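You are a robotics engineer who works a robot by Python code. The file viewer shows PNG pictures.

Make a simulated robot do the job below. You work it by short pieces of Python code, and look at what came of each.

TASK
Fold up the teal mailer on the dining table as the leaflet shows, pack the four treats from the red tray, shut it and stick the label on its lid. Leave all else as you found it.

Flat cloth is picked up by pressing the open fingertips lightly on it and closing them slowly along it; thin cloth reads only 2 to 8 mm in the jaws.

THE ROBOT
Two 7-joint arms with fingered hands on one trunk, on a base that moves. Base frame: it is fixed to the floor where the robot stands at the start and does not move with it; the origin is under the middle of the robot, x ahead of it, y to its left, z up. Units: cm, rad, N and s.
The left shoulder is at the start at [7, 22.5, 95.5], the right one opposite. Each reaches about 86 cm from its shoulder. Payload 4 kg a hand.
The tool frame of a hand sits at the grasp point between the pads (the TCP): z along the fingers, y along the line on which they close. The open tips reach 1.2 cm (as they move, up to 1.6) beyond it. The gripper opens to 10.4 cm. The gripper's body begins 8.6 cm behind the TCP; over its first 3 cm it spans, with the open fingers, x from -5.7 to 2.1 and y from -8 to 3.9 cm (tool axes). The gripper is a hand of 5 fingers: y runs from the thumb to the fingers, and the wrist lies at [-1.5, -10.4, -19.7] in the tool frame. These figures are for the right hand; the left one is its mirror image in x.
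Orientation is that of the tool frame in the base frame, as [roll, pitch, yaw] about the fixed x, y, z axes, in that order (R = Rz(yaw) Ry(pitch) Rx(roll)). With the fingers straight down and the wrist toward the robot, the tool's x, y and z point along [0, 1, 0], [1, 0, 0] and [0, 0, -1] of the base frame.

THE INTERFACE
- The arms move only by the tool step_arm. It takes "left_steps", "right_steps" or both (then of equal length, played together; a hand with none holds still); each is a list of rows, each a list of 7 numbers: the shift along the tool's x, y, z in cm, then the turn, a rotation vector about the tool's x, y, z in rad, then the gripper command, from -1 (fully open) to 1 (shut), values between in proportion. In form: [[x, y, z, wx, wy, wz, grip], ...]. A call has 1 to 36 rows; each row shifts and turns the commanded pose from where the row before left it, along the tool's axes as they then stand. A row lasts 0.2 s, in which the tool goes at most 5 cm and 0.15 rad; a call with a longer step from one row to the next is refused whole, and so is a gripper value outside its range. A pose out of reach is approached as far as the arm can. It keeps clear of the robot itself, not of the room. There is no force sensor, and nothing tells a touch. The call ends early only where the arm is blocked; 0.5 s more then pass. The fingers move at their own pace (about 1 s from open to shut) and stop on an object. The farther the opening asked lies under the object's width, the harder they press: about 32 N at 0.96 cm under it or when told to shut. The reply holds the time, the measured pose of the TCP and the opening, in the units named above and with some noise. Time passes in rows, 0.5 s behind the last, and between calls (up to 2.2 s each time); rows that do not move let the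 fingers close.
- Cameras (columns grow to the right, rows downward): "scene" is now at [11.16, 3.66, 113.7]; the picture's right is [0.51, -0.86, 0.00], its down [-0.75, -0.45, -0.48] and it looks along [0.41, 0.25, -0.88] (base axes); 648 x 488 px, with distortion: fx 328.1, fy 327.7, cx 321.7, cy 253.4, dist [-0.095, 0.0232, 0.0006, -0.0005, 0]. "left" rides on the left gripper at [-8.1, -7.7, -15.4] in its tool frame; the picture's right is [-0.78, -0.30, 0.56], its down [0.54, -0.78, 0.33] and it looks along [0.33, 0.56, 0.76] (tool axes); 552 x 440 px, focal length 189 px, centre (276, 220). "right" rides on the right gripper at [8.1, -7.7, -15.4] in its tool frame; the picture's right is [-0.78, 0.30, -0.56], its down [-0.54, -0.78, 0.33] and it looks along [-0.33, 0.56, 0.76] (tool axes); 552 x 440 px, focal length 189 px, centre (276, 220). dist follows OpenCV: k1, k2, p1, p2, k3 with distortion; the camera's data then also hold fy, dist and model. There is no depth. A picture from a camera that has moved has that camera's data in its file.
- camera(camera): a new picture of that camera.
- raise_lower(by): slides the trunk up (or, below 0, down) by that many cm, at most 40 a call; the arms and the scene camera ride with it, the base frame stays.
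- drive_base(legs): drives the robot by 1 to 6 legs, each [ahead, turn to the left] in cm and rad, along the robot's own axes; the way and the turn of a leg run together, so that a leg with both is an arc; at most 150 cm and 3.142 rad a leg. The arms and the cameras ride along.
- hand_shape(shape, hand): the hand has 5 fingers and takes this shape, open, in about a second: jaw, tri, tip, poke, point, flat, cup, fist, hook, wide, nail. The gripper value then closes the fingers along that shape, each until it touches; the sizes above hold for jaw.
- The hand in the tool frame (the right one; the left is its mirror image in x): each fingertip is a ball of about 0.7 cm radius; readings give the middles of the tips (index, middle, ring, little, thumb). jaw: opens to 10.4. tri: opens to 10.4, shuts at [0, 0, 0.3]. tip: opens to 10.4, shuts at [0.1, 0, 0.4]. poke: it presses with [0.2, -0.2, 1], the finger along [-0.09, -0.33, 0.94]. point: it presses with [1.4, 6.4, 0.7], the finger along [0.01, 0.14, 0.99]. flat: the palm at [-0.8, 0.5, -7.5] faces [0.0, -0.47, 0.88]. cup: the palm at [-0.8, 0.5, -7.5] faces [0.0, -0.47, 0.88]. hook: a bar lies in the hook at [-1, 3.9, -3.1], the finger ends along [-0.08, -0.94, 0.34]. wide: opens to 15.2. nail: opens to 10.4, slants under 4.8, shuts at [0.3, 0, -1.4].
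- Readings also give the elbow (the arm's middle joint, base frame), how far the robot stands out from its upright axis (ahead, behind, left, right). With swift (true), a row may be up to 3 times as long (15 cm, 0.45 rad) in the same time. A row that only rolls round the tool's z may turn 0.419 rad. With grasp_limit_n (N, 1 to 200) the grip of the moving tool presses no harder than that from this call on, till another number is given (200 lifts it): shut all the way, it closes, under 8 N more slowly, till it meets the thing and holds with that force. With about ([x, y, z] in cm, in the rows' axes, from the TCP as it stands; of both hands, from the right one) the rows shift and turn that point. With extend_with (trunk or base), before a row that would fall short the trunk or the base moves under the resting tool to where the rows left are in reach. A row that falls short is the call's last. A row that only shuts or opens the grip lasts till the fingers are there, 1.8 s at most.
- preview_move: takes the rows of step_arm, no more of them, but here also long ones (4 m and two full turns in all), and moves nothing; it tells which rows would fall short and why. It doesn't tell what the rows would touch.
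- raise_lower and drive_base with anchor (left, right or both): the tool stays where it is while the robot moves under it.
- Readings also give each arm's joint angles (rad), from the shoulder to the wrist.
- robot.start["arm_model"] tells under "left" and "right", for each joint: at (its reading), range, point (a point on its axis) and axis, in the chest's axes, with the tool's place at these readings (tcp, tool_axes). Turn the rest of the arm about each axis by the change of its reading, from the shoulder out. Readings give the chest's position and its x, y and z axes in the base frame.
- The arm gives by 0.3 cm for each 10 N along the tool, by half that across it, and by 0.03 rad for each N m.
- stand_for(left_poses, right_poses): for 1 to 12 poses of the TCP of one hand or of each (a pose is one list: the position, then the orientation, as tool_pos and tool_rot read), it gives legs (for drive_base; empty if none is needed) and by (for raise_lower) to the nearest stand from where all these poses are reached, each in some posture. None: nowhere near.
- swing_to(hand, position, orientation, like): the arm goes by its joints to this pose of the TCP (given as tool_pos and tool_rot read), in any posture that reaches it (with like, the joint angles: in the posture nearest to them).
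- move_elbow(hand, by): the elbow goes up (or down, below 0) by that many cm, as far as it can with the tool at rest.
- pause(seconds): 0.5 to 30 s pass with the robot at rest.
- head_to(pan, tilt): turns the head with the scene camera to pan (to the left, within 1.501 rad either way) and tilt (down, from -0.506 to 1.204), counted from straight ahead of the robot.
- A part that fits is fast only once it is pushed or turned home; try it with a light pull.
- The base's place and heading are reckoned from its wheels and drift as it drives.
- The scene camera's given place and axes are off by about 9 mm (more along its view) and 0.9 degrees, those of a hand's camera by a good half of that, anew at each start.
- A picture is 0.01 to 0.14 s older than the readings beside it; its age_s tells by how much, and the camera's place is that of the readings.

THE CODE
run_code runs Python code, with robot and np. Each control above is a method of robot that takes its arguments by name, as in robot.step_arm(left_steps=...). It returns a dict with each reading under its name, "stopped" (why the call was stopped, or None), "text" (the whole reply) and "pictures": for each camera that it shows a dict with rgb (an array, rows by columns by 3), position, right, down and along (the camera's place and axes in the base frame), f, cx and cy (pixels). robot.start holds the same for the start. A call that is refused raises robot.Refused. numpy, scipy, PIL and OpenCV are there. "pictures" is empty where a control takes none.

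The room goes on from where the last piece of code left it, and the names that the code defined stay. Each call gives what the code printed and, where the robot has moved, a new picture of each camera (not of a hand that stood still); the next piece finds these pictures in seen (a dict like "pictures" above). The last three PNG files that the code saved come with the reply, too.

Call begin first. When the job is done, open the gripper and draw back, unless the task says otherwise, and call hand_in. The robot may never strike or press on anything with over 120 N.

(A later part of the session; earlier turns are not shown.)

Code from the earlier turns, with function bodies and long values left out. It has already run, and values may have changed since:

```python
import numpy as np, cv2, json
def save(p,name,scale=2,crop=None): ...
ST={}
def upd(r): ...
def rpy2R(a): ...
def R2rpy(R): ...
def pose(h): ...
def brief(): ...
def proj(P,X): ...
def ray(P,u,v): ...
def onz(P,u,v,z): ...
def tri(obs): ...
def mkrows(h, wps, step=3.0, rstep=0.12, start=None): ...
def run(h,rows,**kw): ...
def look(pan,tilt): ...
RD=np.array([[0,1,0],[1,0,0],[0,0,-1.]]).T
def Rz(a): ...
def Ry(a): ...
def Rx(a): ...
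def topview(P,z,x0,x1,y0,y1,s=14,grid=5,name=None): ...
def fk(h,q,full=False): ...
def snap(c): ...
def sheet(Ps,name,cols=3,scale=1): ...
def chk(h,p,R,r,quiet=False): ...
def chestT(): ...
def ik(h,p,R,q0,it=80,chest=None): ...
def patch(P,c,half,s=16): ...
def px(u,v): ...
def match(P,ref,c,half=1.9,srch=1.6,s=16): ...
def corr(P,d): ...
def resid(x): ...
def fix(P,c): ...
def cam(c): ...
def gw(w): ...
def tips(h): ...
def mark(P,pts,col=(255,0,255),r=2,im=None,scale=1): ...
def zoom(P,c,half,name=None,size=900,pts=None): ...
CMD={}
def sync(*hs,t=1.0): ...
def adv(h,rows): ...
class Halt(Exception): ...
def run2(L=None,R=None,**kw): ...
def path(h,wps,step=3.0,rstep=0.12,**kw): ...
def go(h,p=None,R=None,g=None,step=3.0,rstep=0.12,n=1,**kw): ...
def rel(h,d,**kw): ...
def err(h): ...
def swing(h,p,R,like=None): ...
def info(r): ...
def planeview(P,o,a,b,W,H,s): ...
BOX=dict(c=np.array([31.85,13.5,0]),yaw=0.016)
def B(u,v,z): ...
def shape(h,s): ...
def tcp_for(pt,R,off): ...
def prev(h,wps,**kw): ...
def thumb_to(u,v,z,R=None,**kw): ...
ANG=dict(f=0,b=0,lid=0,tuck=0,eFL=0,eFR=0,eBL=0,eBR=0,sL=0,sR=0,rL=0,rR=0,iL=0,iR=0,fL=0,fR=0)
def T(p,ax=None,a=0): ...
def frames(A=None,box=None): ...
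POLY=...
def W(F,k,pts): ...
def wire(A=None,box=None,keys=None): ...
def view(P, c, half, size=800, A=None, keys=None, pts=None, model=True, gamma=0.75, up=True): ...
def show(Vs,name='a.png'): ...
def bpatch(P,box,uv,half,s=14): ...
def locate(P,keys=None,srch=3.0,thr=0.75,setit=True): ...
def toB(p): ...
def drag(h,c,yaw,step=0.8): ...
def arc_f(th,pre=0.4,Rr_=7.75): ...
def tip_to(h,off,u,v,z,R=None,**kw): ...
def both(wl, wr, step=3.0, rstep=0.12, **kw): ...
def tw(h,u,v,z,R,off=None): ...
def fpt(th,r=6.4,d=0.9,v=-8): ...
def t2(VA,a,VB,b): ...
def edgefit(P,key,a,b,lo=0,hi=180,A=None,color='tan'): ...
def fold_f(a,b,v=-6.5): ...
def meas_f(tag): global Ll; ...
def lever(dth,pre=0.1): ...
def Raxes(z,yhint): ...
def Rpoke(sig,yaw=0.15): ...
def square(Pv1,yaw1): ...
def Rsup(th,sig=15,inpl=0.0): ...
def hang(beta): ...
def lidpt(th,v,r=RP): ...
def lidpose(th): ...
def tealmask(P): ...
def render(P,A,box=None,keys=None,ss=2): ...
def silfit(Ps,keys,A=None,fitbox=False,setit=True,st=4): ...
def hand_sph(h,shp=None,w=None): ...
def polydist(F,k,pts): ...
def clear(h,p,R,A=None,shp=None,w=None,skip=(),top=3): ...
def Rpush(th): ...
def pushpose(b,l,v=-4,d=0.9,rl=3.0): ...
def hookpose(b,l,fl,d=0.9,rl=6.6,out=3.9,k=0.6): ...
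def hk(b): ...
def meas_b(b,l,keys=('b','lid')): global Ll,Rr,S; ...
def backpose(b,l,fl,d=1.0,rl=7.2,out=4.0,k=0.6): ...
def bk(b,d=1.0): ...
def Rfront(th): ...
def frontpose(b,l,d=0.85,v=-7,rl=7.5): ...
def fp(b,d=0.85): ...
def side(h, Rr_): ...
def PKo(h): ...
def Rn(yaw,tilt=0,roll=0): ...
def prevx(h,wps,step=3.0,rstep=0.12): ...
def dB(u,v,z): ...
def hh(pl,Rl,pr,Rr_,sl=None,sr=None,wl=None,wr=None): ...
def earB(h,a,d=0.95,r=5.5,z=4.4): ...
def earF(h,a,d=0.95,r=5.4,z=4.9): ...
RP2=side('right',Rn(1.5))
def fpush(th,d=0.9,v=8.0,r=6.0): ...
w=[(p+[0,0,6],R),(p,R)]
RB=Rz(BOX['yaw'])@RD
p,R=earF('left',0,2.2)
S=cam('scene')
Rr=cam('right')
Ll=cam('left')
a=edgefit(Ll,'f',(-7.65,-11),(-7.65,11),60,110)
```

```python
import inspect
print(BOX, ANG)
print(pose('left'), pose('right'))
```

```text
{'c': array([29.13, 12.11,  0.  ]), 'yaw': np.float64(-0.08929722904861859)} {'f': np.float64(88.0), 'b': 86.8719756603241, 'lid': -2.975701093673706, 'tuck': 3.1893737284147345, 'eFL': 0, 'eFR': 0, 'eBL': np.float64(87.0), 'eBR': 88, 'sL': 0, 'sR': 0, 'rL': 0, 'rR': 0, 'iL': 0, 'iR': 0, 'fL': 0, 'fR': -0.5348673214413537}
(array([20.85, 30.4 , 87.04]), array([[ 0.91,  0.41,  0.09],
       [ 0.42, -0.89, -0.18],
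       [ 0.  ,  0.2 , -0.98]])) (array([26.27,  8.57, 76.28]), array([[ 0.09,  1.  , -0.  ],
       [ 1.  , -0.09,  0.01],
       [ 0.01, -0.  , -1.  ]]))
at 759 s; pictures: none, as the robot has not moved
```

```python
Ps={c:cam(c) for c in ['scene','left','right']}
show([view(Ps['scene'],B(0,0,80),30,700),view(Ps['left'],B(-7,12,79),14,700)],'a.png')
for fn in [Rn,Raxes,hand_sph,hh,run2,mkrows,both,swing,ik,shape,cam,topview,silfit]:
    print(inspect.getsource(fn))
print(POLY)
```

```text
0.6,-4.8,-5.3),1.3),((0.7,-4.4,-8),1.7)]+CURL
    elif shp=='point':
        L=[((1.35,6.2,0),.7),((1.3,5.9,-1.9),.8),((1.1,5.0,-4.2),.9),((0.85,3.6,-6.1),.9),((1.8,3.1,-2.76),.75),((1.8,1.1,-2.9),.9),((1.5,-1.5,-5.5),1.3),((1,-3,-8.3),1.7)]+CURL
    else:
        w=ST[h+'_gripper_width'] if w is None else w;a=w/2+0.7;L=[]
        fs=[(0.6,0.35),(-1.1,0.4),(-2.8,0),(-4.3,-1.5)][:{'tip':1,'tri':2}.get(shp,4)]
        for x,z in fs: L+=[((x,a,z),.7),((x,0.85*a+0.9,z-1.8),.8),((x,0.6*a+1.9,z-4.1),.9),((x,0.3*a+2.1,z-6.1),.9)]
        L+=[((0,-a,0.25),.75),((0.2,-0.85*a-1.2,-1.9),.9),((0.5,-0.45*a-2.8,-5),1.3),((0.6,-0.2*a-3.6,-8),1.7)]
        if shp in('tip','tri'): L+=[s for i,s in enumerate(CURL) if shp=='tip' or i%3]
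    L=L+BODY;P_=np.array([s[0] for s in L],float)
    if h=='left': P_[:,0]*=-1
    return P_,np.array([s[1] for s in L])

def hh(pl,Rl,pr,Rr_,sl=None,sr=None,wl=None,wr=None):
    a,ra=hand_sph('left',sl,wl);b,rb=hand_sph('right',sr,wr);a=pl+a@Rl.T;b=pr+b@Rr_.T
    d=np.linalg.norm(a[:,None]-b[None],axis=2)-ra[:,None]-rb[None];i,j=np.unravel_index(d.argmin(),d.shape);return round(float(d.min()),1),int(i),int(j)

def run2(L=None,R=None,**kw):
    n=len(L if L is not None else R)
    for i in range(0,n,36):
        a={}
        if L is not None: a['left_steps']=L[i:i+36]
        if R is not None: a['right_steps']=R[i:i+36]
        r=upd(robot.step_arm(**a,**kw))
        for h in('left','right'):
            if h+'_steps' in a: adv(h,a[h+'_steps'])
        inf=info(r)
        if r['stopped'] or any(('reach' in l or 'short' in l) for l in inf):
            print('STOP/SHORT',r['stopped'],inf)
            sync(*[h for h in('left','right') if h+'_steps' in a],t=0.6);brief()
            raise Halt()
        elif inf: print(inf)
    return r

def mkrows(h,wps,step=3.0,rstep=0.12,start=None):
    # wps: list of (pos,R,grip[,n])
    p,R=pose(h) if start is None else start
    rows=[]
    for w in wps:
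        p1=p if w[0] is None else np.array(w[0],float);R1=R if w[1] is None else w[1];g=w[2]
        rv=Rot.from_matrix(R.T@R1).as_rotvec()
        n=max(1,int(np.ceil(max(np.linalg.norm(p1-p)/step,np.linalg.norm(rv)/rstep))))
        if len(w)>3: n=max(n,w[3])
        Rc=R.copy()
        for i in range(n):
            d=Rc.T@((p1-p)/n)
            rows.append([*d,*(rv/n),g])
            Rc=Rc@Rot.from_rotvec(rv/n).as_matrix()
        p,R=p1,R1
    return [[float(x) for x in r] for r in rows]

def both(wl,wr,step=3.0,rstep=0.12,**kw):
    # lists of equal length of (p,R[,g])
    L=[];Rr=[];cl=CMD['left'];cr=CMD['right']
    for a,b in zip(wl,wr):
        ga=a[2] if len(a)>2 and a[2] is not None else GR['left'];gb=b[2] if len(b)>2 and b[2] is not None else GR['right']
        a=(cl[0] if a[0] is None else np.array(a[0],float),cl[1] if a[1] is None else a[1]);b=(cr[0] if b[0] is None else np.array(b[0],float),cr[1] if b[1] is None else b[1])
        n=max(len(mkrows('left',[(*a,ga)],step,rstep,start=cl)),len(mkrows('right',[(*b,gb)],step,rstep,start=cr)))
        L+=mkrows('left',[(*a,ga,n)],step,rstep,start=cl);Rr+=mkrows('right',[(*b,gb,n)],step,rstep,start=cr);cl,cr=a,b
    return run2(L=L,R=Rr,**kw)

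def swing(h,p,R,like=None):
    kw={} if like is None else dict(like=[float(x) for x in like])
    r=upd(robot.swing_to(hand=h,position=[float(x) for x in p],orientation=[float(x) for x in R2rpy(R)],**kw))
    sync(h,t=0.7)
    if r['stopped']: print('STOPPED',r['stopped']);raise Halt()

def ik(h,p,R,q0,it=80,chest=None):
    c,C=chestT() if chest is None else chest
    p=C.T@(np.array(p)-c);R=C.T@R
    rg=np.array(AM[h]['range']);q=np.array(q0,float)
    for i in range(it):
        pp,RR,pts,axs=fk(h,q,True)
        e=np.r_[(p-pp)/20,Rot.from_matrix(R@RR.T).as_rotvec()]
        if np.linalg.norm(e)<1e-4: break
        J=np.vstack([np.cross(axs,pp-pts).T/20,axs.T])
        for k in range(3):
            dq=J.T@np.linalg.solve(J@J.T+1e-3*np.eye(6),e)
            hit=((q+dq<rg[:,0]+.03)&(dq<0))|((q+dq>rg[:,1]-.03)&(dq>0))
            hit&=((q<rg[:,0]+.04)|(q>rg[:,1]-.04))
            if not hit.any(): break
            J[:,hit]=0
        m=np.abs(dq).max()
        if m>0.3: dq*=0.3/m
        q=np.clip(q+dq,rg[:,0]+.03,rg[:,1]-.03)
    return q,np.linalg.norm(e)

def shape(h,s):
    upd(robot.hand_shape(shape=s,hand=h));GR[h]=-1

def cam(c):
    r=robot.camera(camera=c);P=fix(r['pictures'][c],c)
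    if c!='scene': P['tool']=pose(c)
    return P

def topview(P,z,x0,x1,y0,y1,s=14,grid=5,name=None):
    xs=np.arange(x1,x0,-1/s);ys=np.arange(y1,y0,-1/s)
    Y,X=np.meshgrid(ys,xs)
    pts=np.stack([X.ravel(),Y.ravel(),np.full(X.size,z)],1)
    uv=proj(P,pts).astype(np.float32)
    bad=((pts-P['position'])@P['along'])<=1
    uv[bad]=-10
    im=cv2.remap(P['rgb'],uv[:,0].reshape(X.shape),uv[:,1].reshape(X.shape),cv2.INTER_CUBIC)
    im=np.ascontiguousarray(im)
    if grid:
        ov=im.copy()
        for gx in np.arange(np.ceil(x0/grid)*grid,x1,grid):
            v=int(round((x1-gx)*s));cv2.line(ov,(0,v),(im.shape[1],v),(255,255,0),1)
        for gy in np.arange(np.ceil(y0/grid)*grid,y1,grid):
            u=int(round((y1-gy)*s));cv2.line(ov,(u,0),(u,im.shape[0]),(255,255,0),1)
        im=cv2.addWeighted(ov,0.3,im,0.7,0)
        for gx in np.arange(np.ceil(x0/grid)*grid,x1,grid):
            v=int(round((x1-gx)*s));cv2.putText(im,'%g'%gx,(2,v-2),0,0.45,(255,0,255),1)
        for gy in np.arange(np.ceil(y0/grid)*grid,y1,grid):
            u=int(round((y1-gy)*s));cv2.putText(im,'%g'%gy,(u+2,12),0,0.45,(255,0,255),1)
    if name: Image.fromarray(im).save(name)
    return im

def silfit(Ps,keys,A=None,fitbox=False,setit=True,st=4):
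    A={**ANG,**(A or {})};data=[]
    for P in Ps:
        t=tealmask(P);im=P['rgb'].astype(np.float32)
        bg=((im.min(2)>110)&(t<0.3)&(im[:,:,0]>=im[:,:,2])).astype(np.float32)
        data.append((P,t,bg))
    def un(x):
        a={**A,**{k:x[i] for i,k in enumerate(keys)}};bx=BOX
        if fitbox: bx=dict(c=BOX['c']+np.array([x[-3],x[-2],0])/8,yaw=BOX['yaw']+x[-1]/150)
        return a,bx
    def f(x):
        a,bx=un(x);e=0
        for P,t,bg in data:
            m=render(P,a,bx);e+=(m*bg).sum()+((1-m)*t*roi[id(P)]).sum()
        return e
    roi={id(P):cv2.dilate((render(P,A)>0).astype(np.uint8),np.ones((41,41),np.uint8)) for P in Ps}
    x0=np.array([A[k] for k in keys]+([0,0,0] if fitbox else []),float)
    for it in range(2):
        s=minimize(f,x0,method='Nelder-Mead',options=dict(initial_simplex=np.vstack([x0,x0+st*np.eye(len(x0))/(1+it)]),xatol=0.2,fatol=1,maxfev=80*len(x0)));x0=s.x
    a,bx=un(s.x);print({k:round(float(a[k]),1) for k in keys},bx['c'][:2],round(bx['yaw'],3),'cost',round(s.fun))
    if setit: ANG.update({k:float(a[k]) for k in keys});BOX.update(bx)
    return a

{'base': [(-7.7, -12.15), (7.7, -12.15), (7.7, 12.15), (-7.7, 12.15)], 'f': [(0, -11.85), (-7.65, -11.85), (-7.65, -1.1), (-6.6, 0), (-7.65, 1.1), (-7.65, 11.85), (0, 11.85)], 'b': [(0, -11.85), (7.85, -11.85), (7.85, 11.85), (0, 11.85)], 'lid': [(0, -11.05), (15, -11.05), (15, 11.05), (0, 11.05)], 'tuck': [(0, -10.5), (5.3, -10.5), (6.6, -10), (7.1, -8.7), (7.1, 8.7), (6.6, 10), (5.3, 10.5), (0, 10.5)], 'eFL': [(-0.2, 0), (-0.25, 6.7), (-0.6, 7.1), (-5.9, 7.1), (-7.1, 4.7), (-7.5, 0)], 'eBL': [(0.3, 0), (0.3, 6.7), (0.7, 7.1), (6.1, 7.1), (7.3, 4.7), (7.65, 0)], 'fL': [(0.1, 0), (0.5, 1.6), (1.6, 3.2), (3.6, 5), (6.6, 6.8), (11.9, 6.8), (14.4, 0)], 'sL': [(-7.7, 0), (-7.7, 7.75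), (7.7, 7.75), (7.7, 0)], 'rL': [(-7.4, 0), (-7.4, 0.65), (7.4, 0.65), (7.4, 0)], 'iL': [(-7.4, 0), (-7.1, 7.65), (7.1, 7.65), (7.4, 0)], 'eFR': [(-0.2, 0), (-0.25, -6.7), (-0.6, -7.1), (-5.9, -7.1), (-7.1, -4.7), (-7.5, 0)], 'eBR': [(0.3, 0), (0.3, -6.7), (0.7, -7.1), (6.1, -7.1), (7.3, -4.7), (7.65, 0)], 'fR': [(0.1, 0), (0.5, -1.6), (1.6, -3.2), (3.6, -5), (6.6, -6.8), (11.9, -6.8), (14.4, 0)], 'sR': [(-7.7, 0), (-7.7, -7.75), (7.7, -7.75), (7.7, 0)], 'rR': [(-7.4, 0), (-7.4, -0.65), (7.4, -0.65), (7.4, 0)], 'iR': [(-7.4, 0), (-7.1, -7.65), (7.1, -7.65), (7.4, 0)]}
at 759 s; pictures: a.png
```

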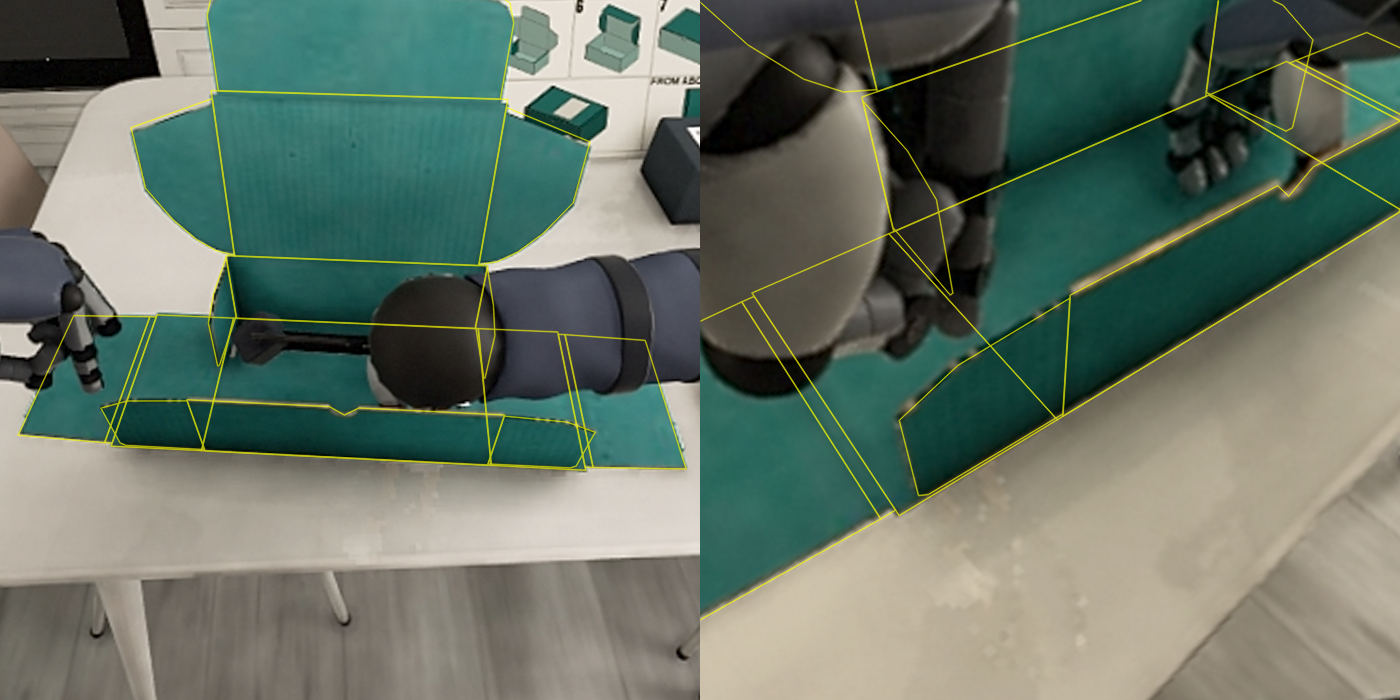

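```python
pr,Rr_=pose('right')
for a in [0,30,60,90,110,129]:
    p,R=earF('left',a)
    print(a,np.round(toB(p),1),clear('left',p,R,{'eFL':a},'poke'),hh(p,R,pr,Rr_,'poke','jaw',None,4))
wps=[earF('left',0,2.2)]+[earF('left',a) for a in range(0,61,10)]
go('left',*earF('left',0,2.2),step=1.5)
path('left',[earF('left',a) for a in range(0,61,10)],step=1.0,rstep=0.06)
ANG['eFL']=60
Ps={c:cam(c) for c in ['scene','left']}
print(edgefit(Ps['left'],'eFL',(-0.8,7.1),(-6,7.1),30,100), err('left'))
show([view(Ps['scene'],B(-5,10,80),16,700),view(Ps['left'],B(-5,12,79),10,700)],'a.png')
```

```text
0 [-8.7 17.4 80.3] [(-0.1, 'eFL', 1), (3.4, 'f', 2), (4.1, 'sL', 0)] (9.0, 17, 31)
30 [-5.8 17.1 80.4] [(-0.2, 'eFL', 1), (3.7, 'f', 2), (4.1, 'sL', 0)] (9.4, 17, 31)
60 [-3.5 15.5 80.4] [(-0.3, 'eFL', 1), (3.1, 'eBL', 9), (4.1, 'f', 2)] (8.9, 17, 31)
90 [-2.3 12.9 80.5] [(-0.4, 'eFL', 1), (2.2, 'eBL', 11), (4.2, 'sL', 0)] (7.7, 17, 31)
110 [-2.3 11.  80.5] [(-0.4, 'eFL', 1), (2.0, 'eBL', 12), (3.8, 'f', 5)] (6.4, 17, 31)
129 [-2.9  9.2 80.5] [(-0.4, 'eFL', 1), (2.9, 'eBL', 13), (3.0, 'f', 5)] (4.9, 17, 31)
(np.float64(84.5), 0.036) [ 0.29 -0.    0.06 -0.05  0.05  0.14]
at 764 s; pictures: scene, left, a.png
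```

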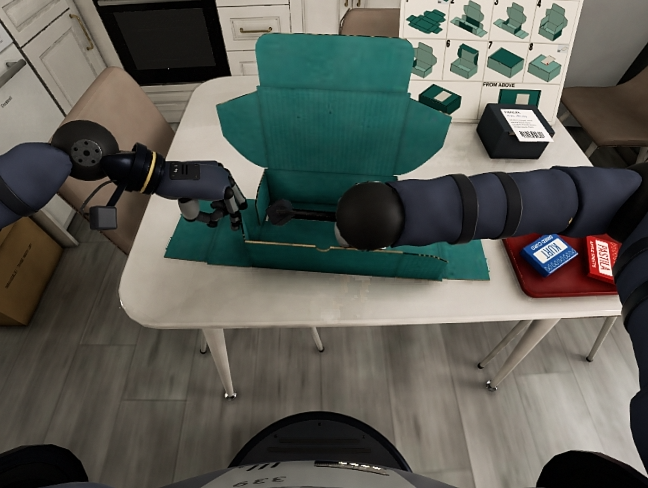

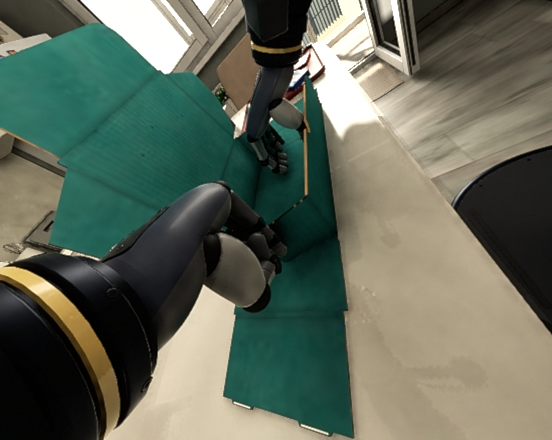

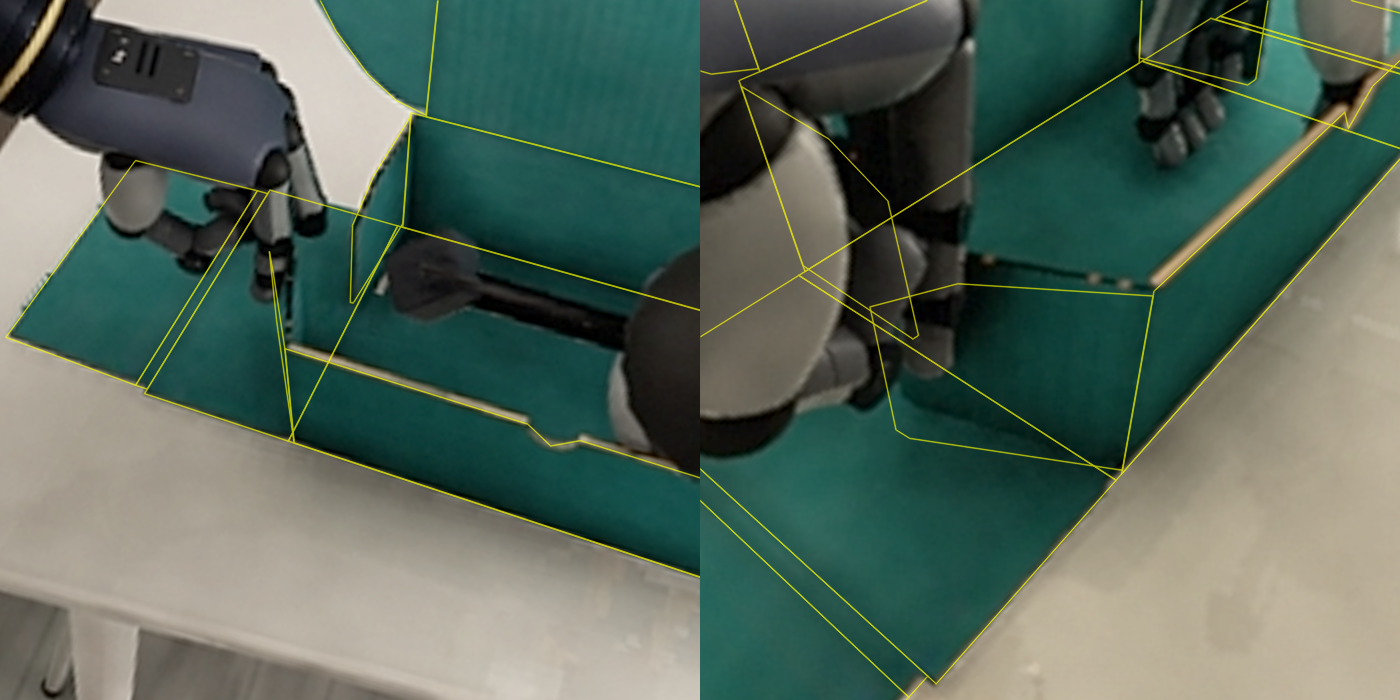

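```python
print(edgefit(Ps['left'],'eFL',(-7.45,0.8),(-7.15,4.2),30,100),edgefit(Ps['scene'],'eFL',(-7.45,0.8),(-7.15,4.2),30,100))
path('left',[earF('left',a) for a in list(range(70,121,10))],step=1.0,rstep=0.06)
ANG['eFL']=120
Ps={c:cam(c) for c in ['scene','left']}
print(edgefit(Ps['left'],'eFL',(-7.45,0.8),(-7.15,4.2),90,150),edgefit(Ps['scene'],'eFL',(-7.45,0.8),(-7.15,4.2),90,150), err('left'))
show([view(Ps['scene'],B(-5,10,80),12,700),view(Ps['left'],B(-5,10,79),10,700)],'a.png')
```

```text
(np.float64(73.0), -0.13) (np.float64(69.5), -0.137)
(np.float64(126.5), -0.001) (np.float64(149.5), -0.134) [0.31 0.08 0.07 0.   0.   0.26]
at 766 s; pictures: scene, left, a.png
```

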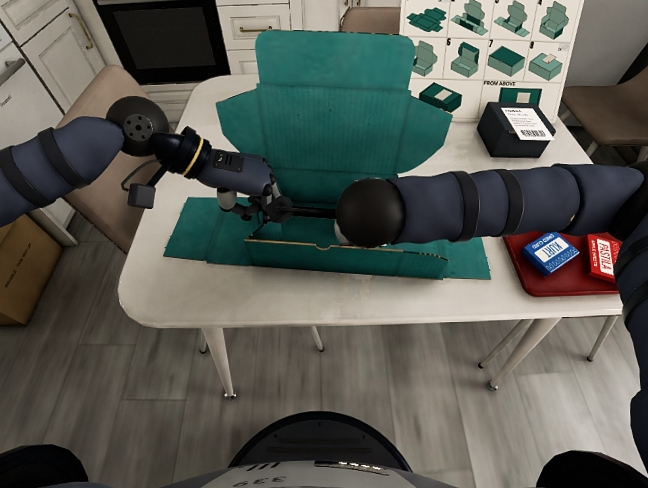

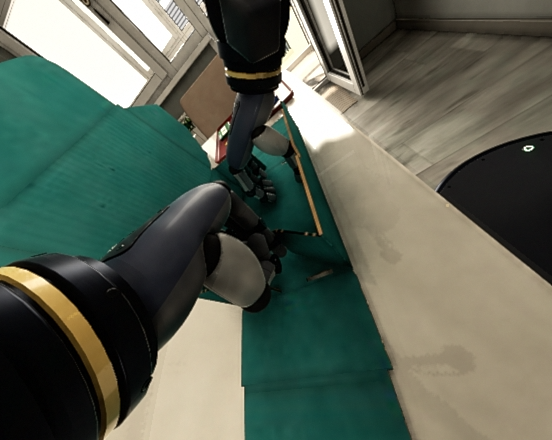

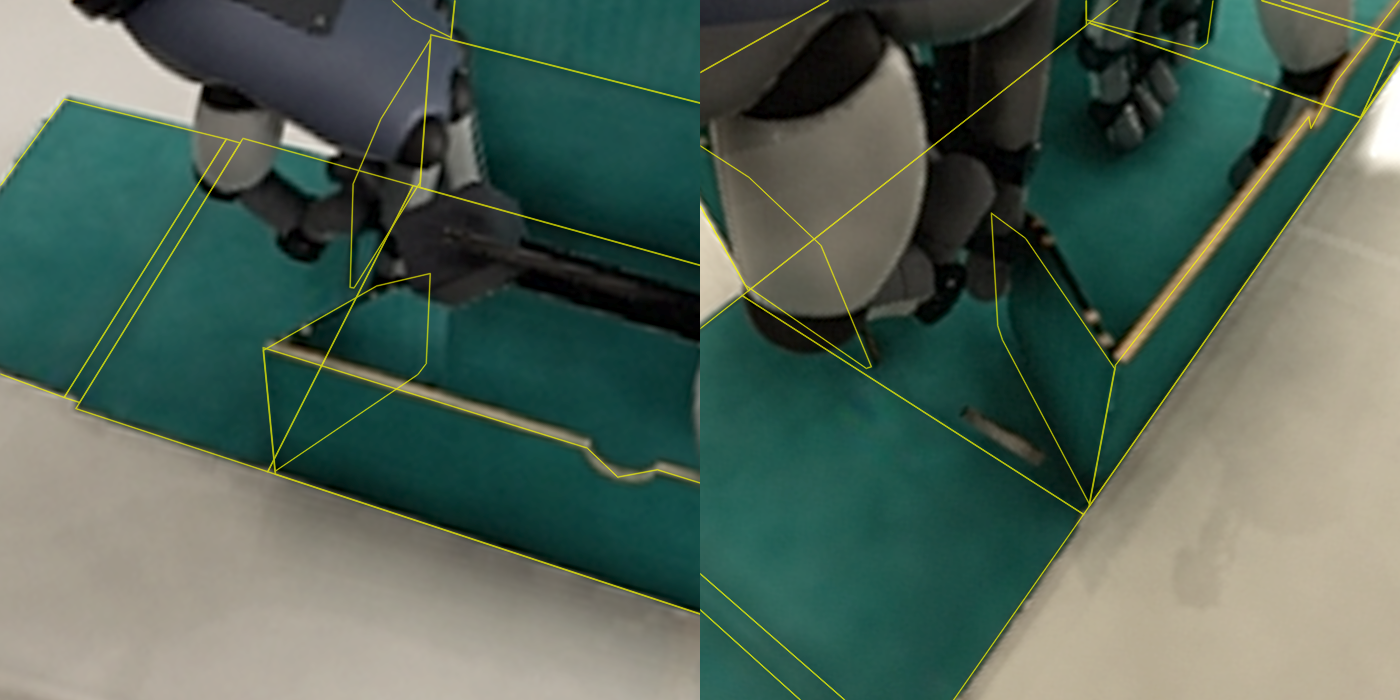

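```python
path('left',[earF('left',a) for a in [123,110,100,90,80,70,60]],step=1.0,rstep=0.06)
ANG['eFL']=88
Ps={c:cam(c) for c in ['scene','left']}
print(edgefit(Ps['left'],'eFL',(-7.45,0.8),(-7.15,4.2),70,120),edgefit(Ps['scene'],'eFL',(-7.45,0.8),(-7.15,4.2),70,120), err('left'))
show([view(Ps['scene'],B(-3,11,80),12,700),view(Ps['left'],B(-4,11,79),10,700)],'a.png')
```

```text
(np.float64(86.5), -0.099) (np.float64(83.0), -0.177) [ 0.16 -0.12 -0.18 -0.23  0.06  0.03]
at 768 s; pictures: scene, left, a.png
```

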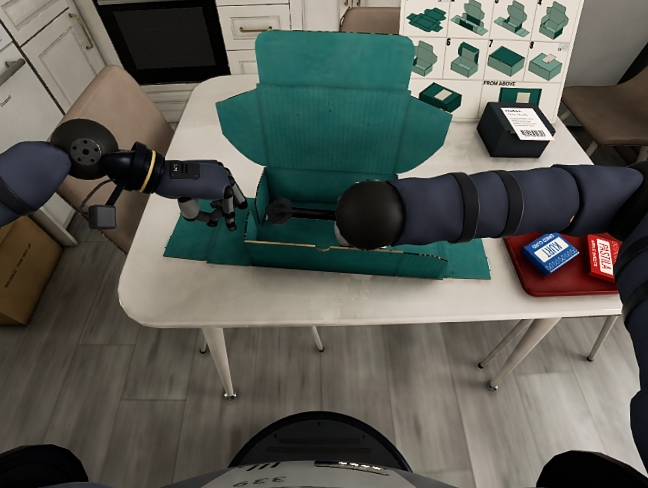

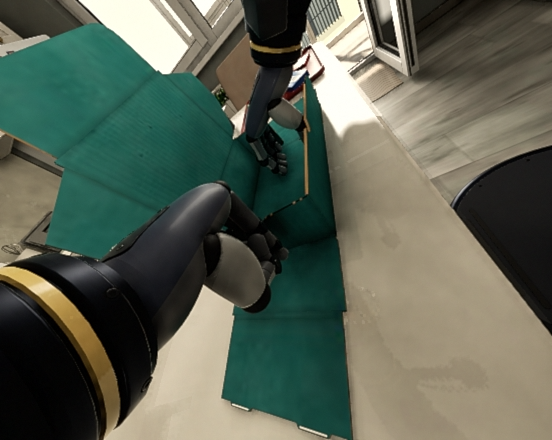

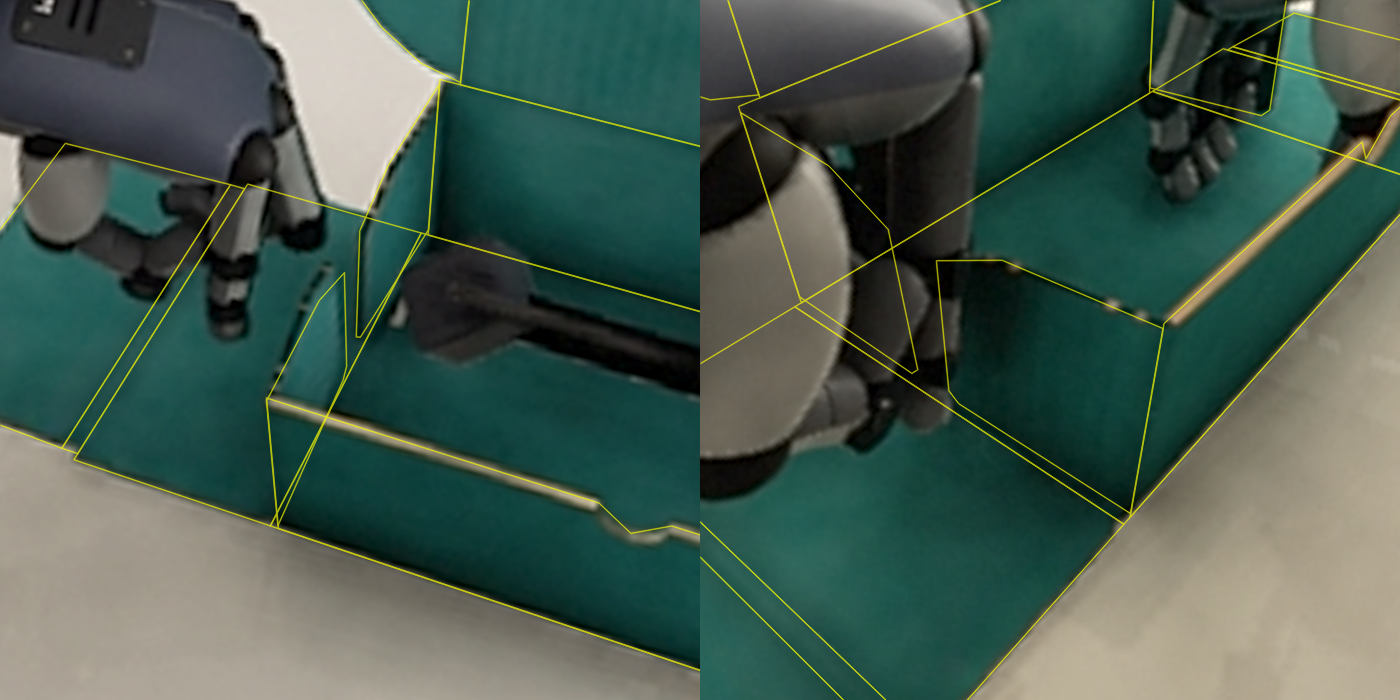

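```python
path('left',[earF('left',a) for a in [70,80,90,100,110,120,126.5,110,100,90,80,70,60]],step=1.0,rstep=0.06)
p,R=earF('left',60)
go('left',p+np.array([0,0,9]),R,step=2)
Ps={c:cam(c) for c in ['scene','left']}
print(edgefit(Ps['left'],'eFL',(-7.45,0.8),(-7.15,4.2),70,120),edgefit(Ps['scene'],'eFL',(-7.45,0.8),(-7.15,4.2),70,120), err('left'))
show([view(Ps['scene'],B(-3,11,80),12,700),view(Ps['left'],B(-4,11,79),10,700)],'a.png')
print(ST['left_arm_joints'] if 'left_arm_joints' in ST else ST.keys())
```

```text
(np.float64(95.0), -0.157) (np.float64(85.5), -0.188) [ 0.09  0.13 -0.2  -0.09  0.22  0.09]
dict_keys(['stopped', 'time_s', 'left_tool_pos', 'left_tool_rot', 'left_gripper_width', 'left_shape', 'left_fingertips', 'left_joint angles', 'left_elbow', 'right_tool_pos', 'right_tool_rot', 'right_gripper_width', 'right_shape', 'right_fingertips', 'right_joint angles', 'right_elbow', 'trunk travel left (down, up)', 'robot x, y, heading', 'stands out', 'chest position', 'chest axes', 'head pan, tilt', 'arm_model', "right joints allow a turn about the tool's z of", 'right hand out of reach, approached as far as the arm can', "left joints allow a turn about the tool's z of", 'left hand out of reach, approached as far as the arm can'])
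at 772 s; pictures: scene, left, a.png
```

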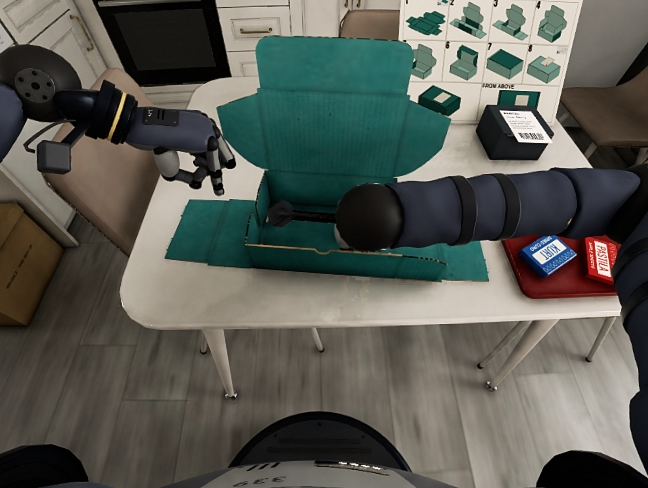

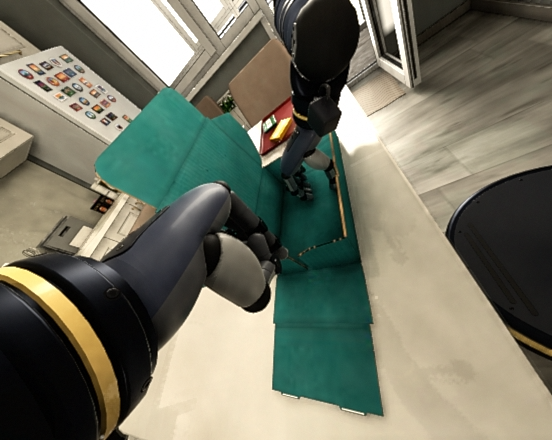

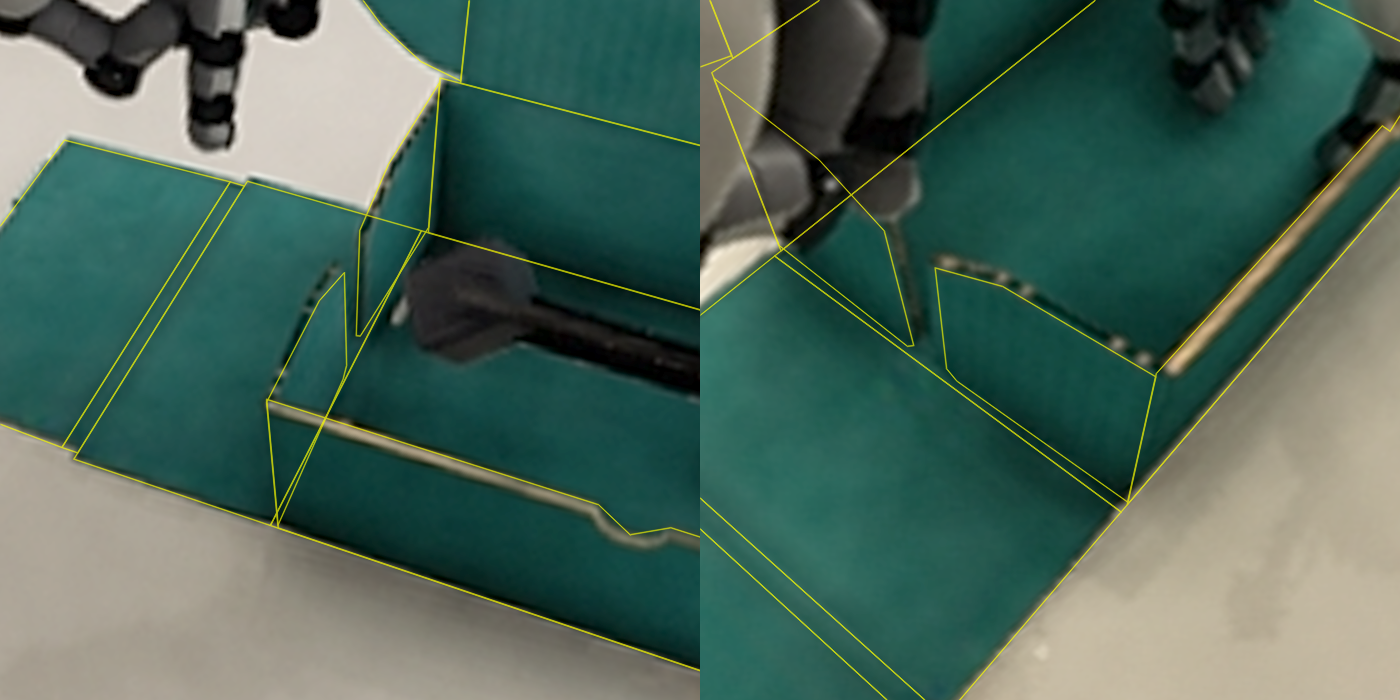

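```python
ANG['eFL']=87
print(ST['left_joint angles'],ST['right_joint angles'])
RB=side('right',RD);LB=side('left',RD)
print(np.round(LB,2))
go('right',B(-2.54,-3.78,76.8),RB,step=1)
go('right',B(-1.8,-3.78,77.5),RB,step=1)
go('right',B(-1.8,-3.78,88),RB,step=3)
p,R=earF('right',0,2.2);ph=p+np.array([0,0,8.5])
QN=[1.5,1.2,-1.3,1.9,1.2,-1.2,0.7]
for a in [0,60,90,125]:
    q,e=ik('right',*earF('right',a),ST['right_joint angles']);print(a,np.round(q,2),round(e,4))
print(ik('left',B(-2.54,3.78,76),LB,ST['left_joint angles']))
print(clear('right',ph,R,None,'jaw',4))
```

```text
[1.365, 1.087, -1.206, 1.988, 1.944, -1.016, -0.51] [1.395, 0.499, -1.635, 2.157, 0.728, -1.637, 1.74]
[[ 0.09  1.    0.  ]
 [ 1.   -0.09  0.  ]
 [ 0.    0.   -1.  ]]
0 [ 1.36  1.44 -1.55  2.41  1.41 -0.61 -0.  ] 0.0001
60 [ 1.38  1.25 -1.52  2.15  1.77 -0.69 -0.44] 0.0
90 [ 1.38  1.13 -1.5   2.06  1.84 -0.74 -0.53] 0.0
125 [ 1.39  1.01 -1.48  2.02  1.83 -0.82 -0.54] 0.0
(array([ 1.22,  0.48, -1.45,  2.13,  0.64, -1.65,  1.48]), np.float64(3.0870277747727126e-06))
[(5.7, 'eFR', 4), (6.0, 'f', 0), (10.5, 'eBR', 8)]
at 775 s; pictures: scene, right
```

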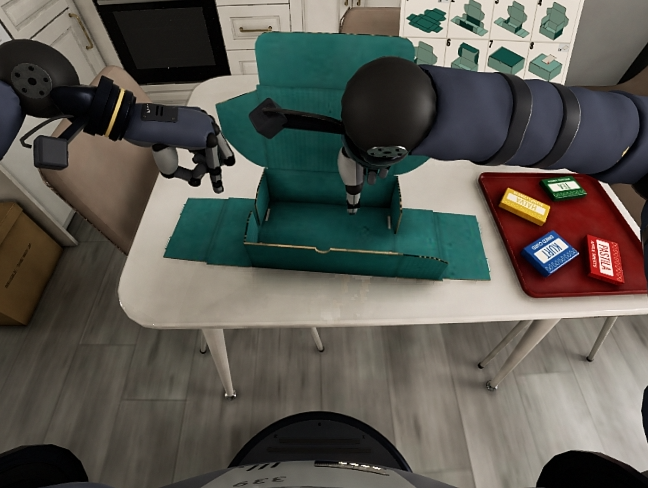

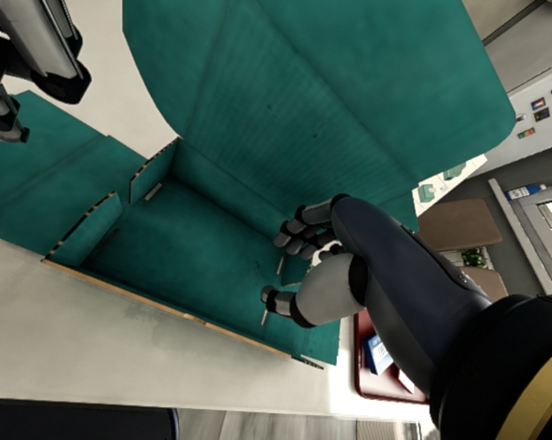

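```python
go('right',ph,R,step=3,rstep=0.12)
shape('right','poke')
go('left',pose('left')[0]+np.array([0,0,1]))
shape('left','jaw')
go('left',B(-1.8,3.78,89),LB,gw(4),step=3)
go('left',None,None,gw(4),n=2)
print(ST['left_joint angles'],ST['right_joint angles'],ST['left_gripper_width'])
Ps={c:cam(c) for c in ['scene','left','right']}
print(edgefit(Ps['left'],'f',(-7.65,-10),(-7.65,-2),70,120),edgefit(Ps['right'],'f',(-7.65,-11),(-7.65,-2),70,120))
show([view(Ps['scene'],B(0,0,80),30,600),view(Ps['left'],B(-4,-5,79),16,600),view(Ps['right'],B(-4,-11,79),14,600)],'a.png')
```

```text
[1.639, 0.469, -1.4, 2.093, 1.073, -1.684, 1.484] [1.388, 1.456, -1.189, 2.45, 1.693, -0.871, 0.024] 3.91
(np.float64(86.5), 0.217) (np.float64(85.5), 0.131)
at 785 s; pictures: scene, right, left, a.png
```

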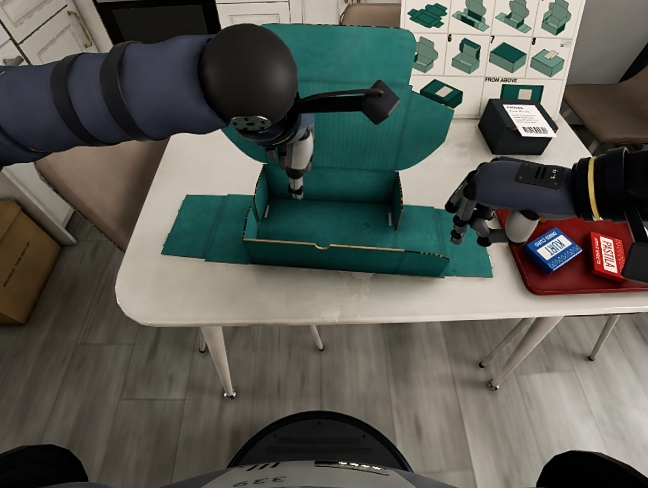

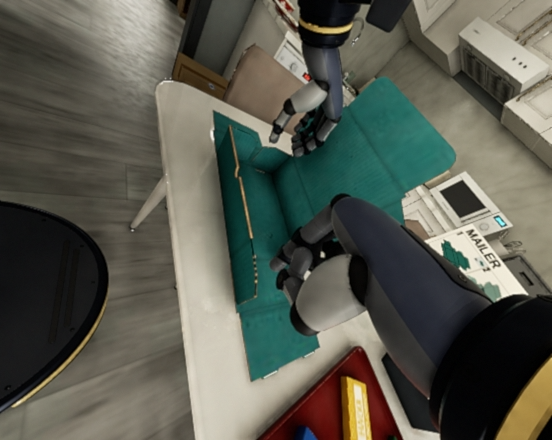

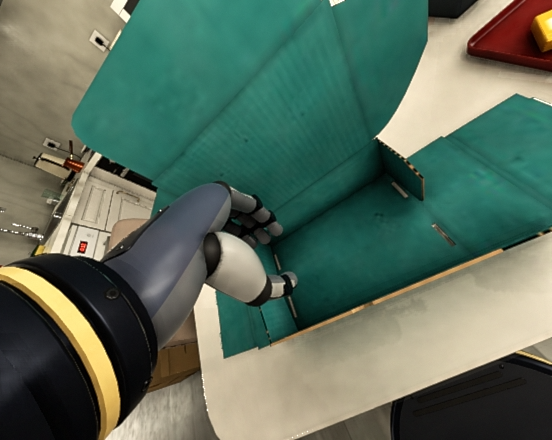

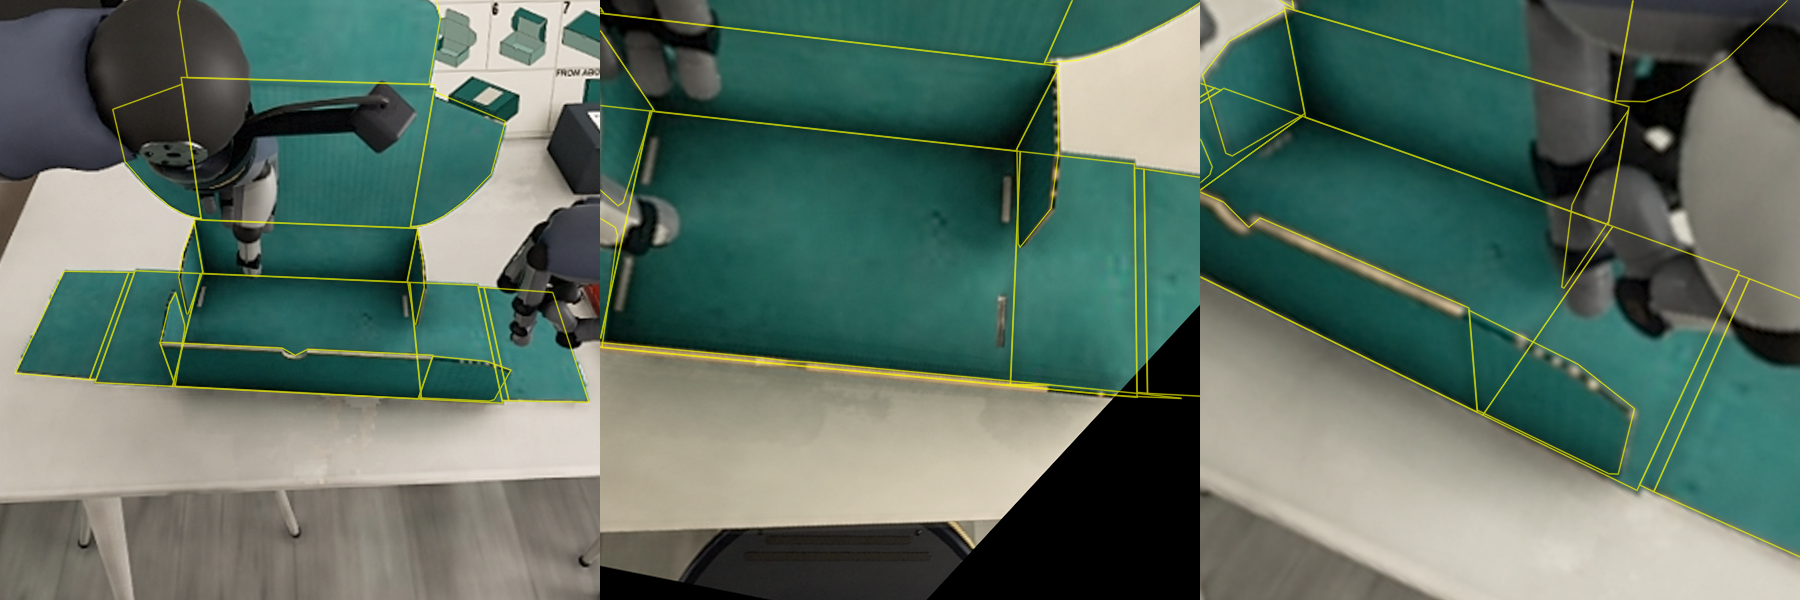

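```python
go('left',B(-1.8,3.78,77.5),LB,step=3)
go('left',B(-2.5,3.78,76.9),LB,step=1)
go('left',B(-2.5,3.78,75.55),LB,step=0.7)
print(toB(pose('left')[0]))
go('right',*earF('right',0,2.2),step=2)
path('right',[earF('right',a) for a in list(range(0,121,10))],step=1.0,rstep=0.06)
ANG['eFR']=126
Ps={c:cam(c) for c in ['scene','left','right']}
for c in Ps: print(c,edgefit(Ps[c],'eFR',(-7.45,-0.8),(-7.15,-4.2),90,150))
print(edgefit(Ps['left'],'f',(-7.65,-10),(-7.65,-2),70,120))
show([view(Ps['scene'],B(-3,-10,80),12,600),view(Ps['left'],B(-4,-10,79),10,600),view(Ps['right'],B(-4,-10,79),10,600)],'a.png')
```

```text
[-2.21  3.54 76.4 ]
scene (np.float64(149.5), -0.093)
left (np.float64(121.0), 0.041)
right (np.float64(123.5), -0.091)
(np.float64(87.5), 0.257)
at 794 s; pictures: scene, right, left, a.png
```

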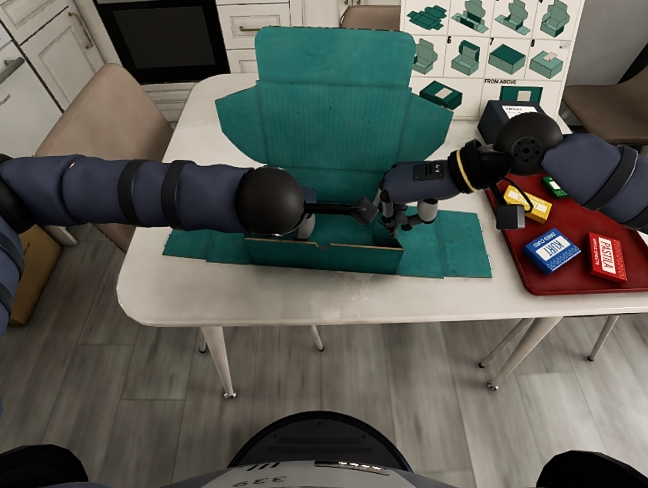

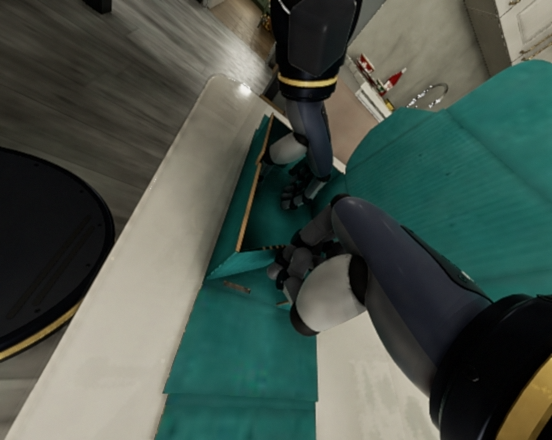

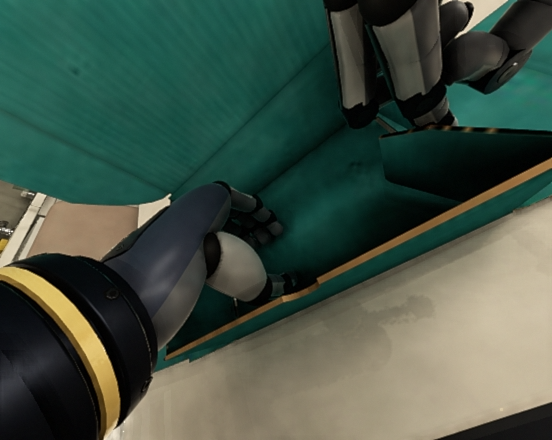

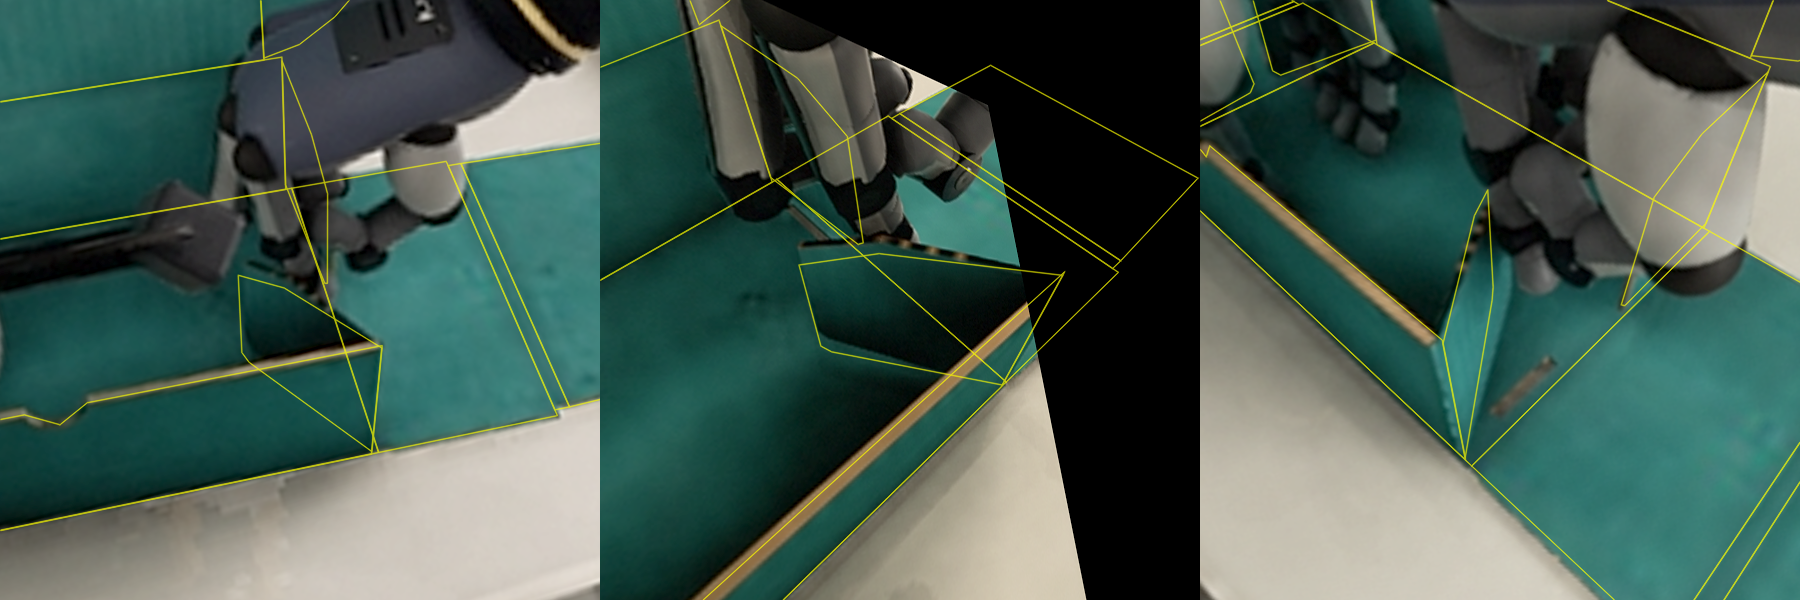

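```python
path('right',[earF('right',a) for a in [126,130.5,120,110,100,90,80,70,60]],step=1.0,rstep=0.06)
p,R=earF('right',60)
go('right',p+np.array([0,0,9]),R,step=2)
ANG['eFR']=88
Ps={c:cam(c) for c in ['scene','left','right']}
for c in Ps: print(c,edgefit(Ps[c],'eFR',(-7.45,-0.8),(-7.15,-4.2),70,110))
print(edgefit(Ps['left'],'f',(-7.65,-10),(-7.65,-2),70,120))
show([view(Ps['scene'],B(-3,-10,80),12,600),view(Ps['left'],B(-2,-10,79),10,600),view(Ps['right'],B(-4,-10,79),10,600)],'a.png')
```

```text
scene (np.float64(89.5), -0.115)
left (np.float64(86.5), 0.127)
right (np.float64(92.0), -0.154)
(np.float64(87.0), 0.261)
at 798 s; pictures: scene, right, a.png
```

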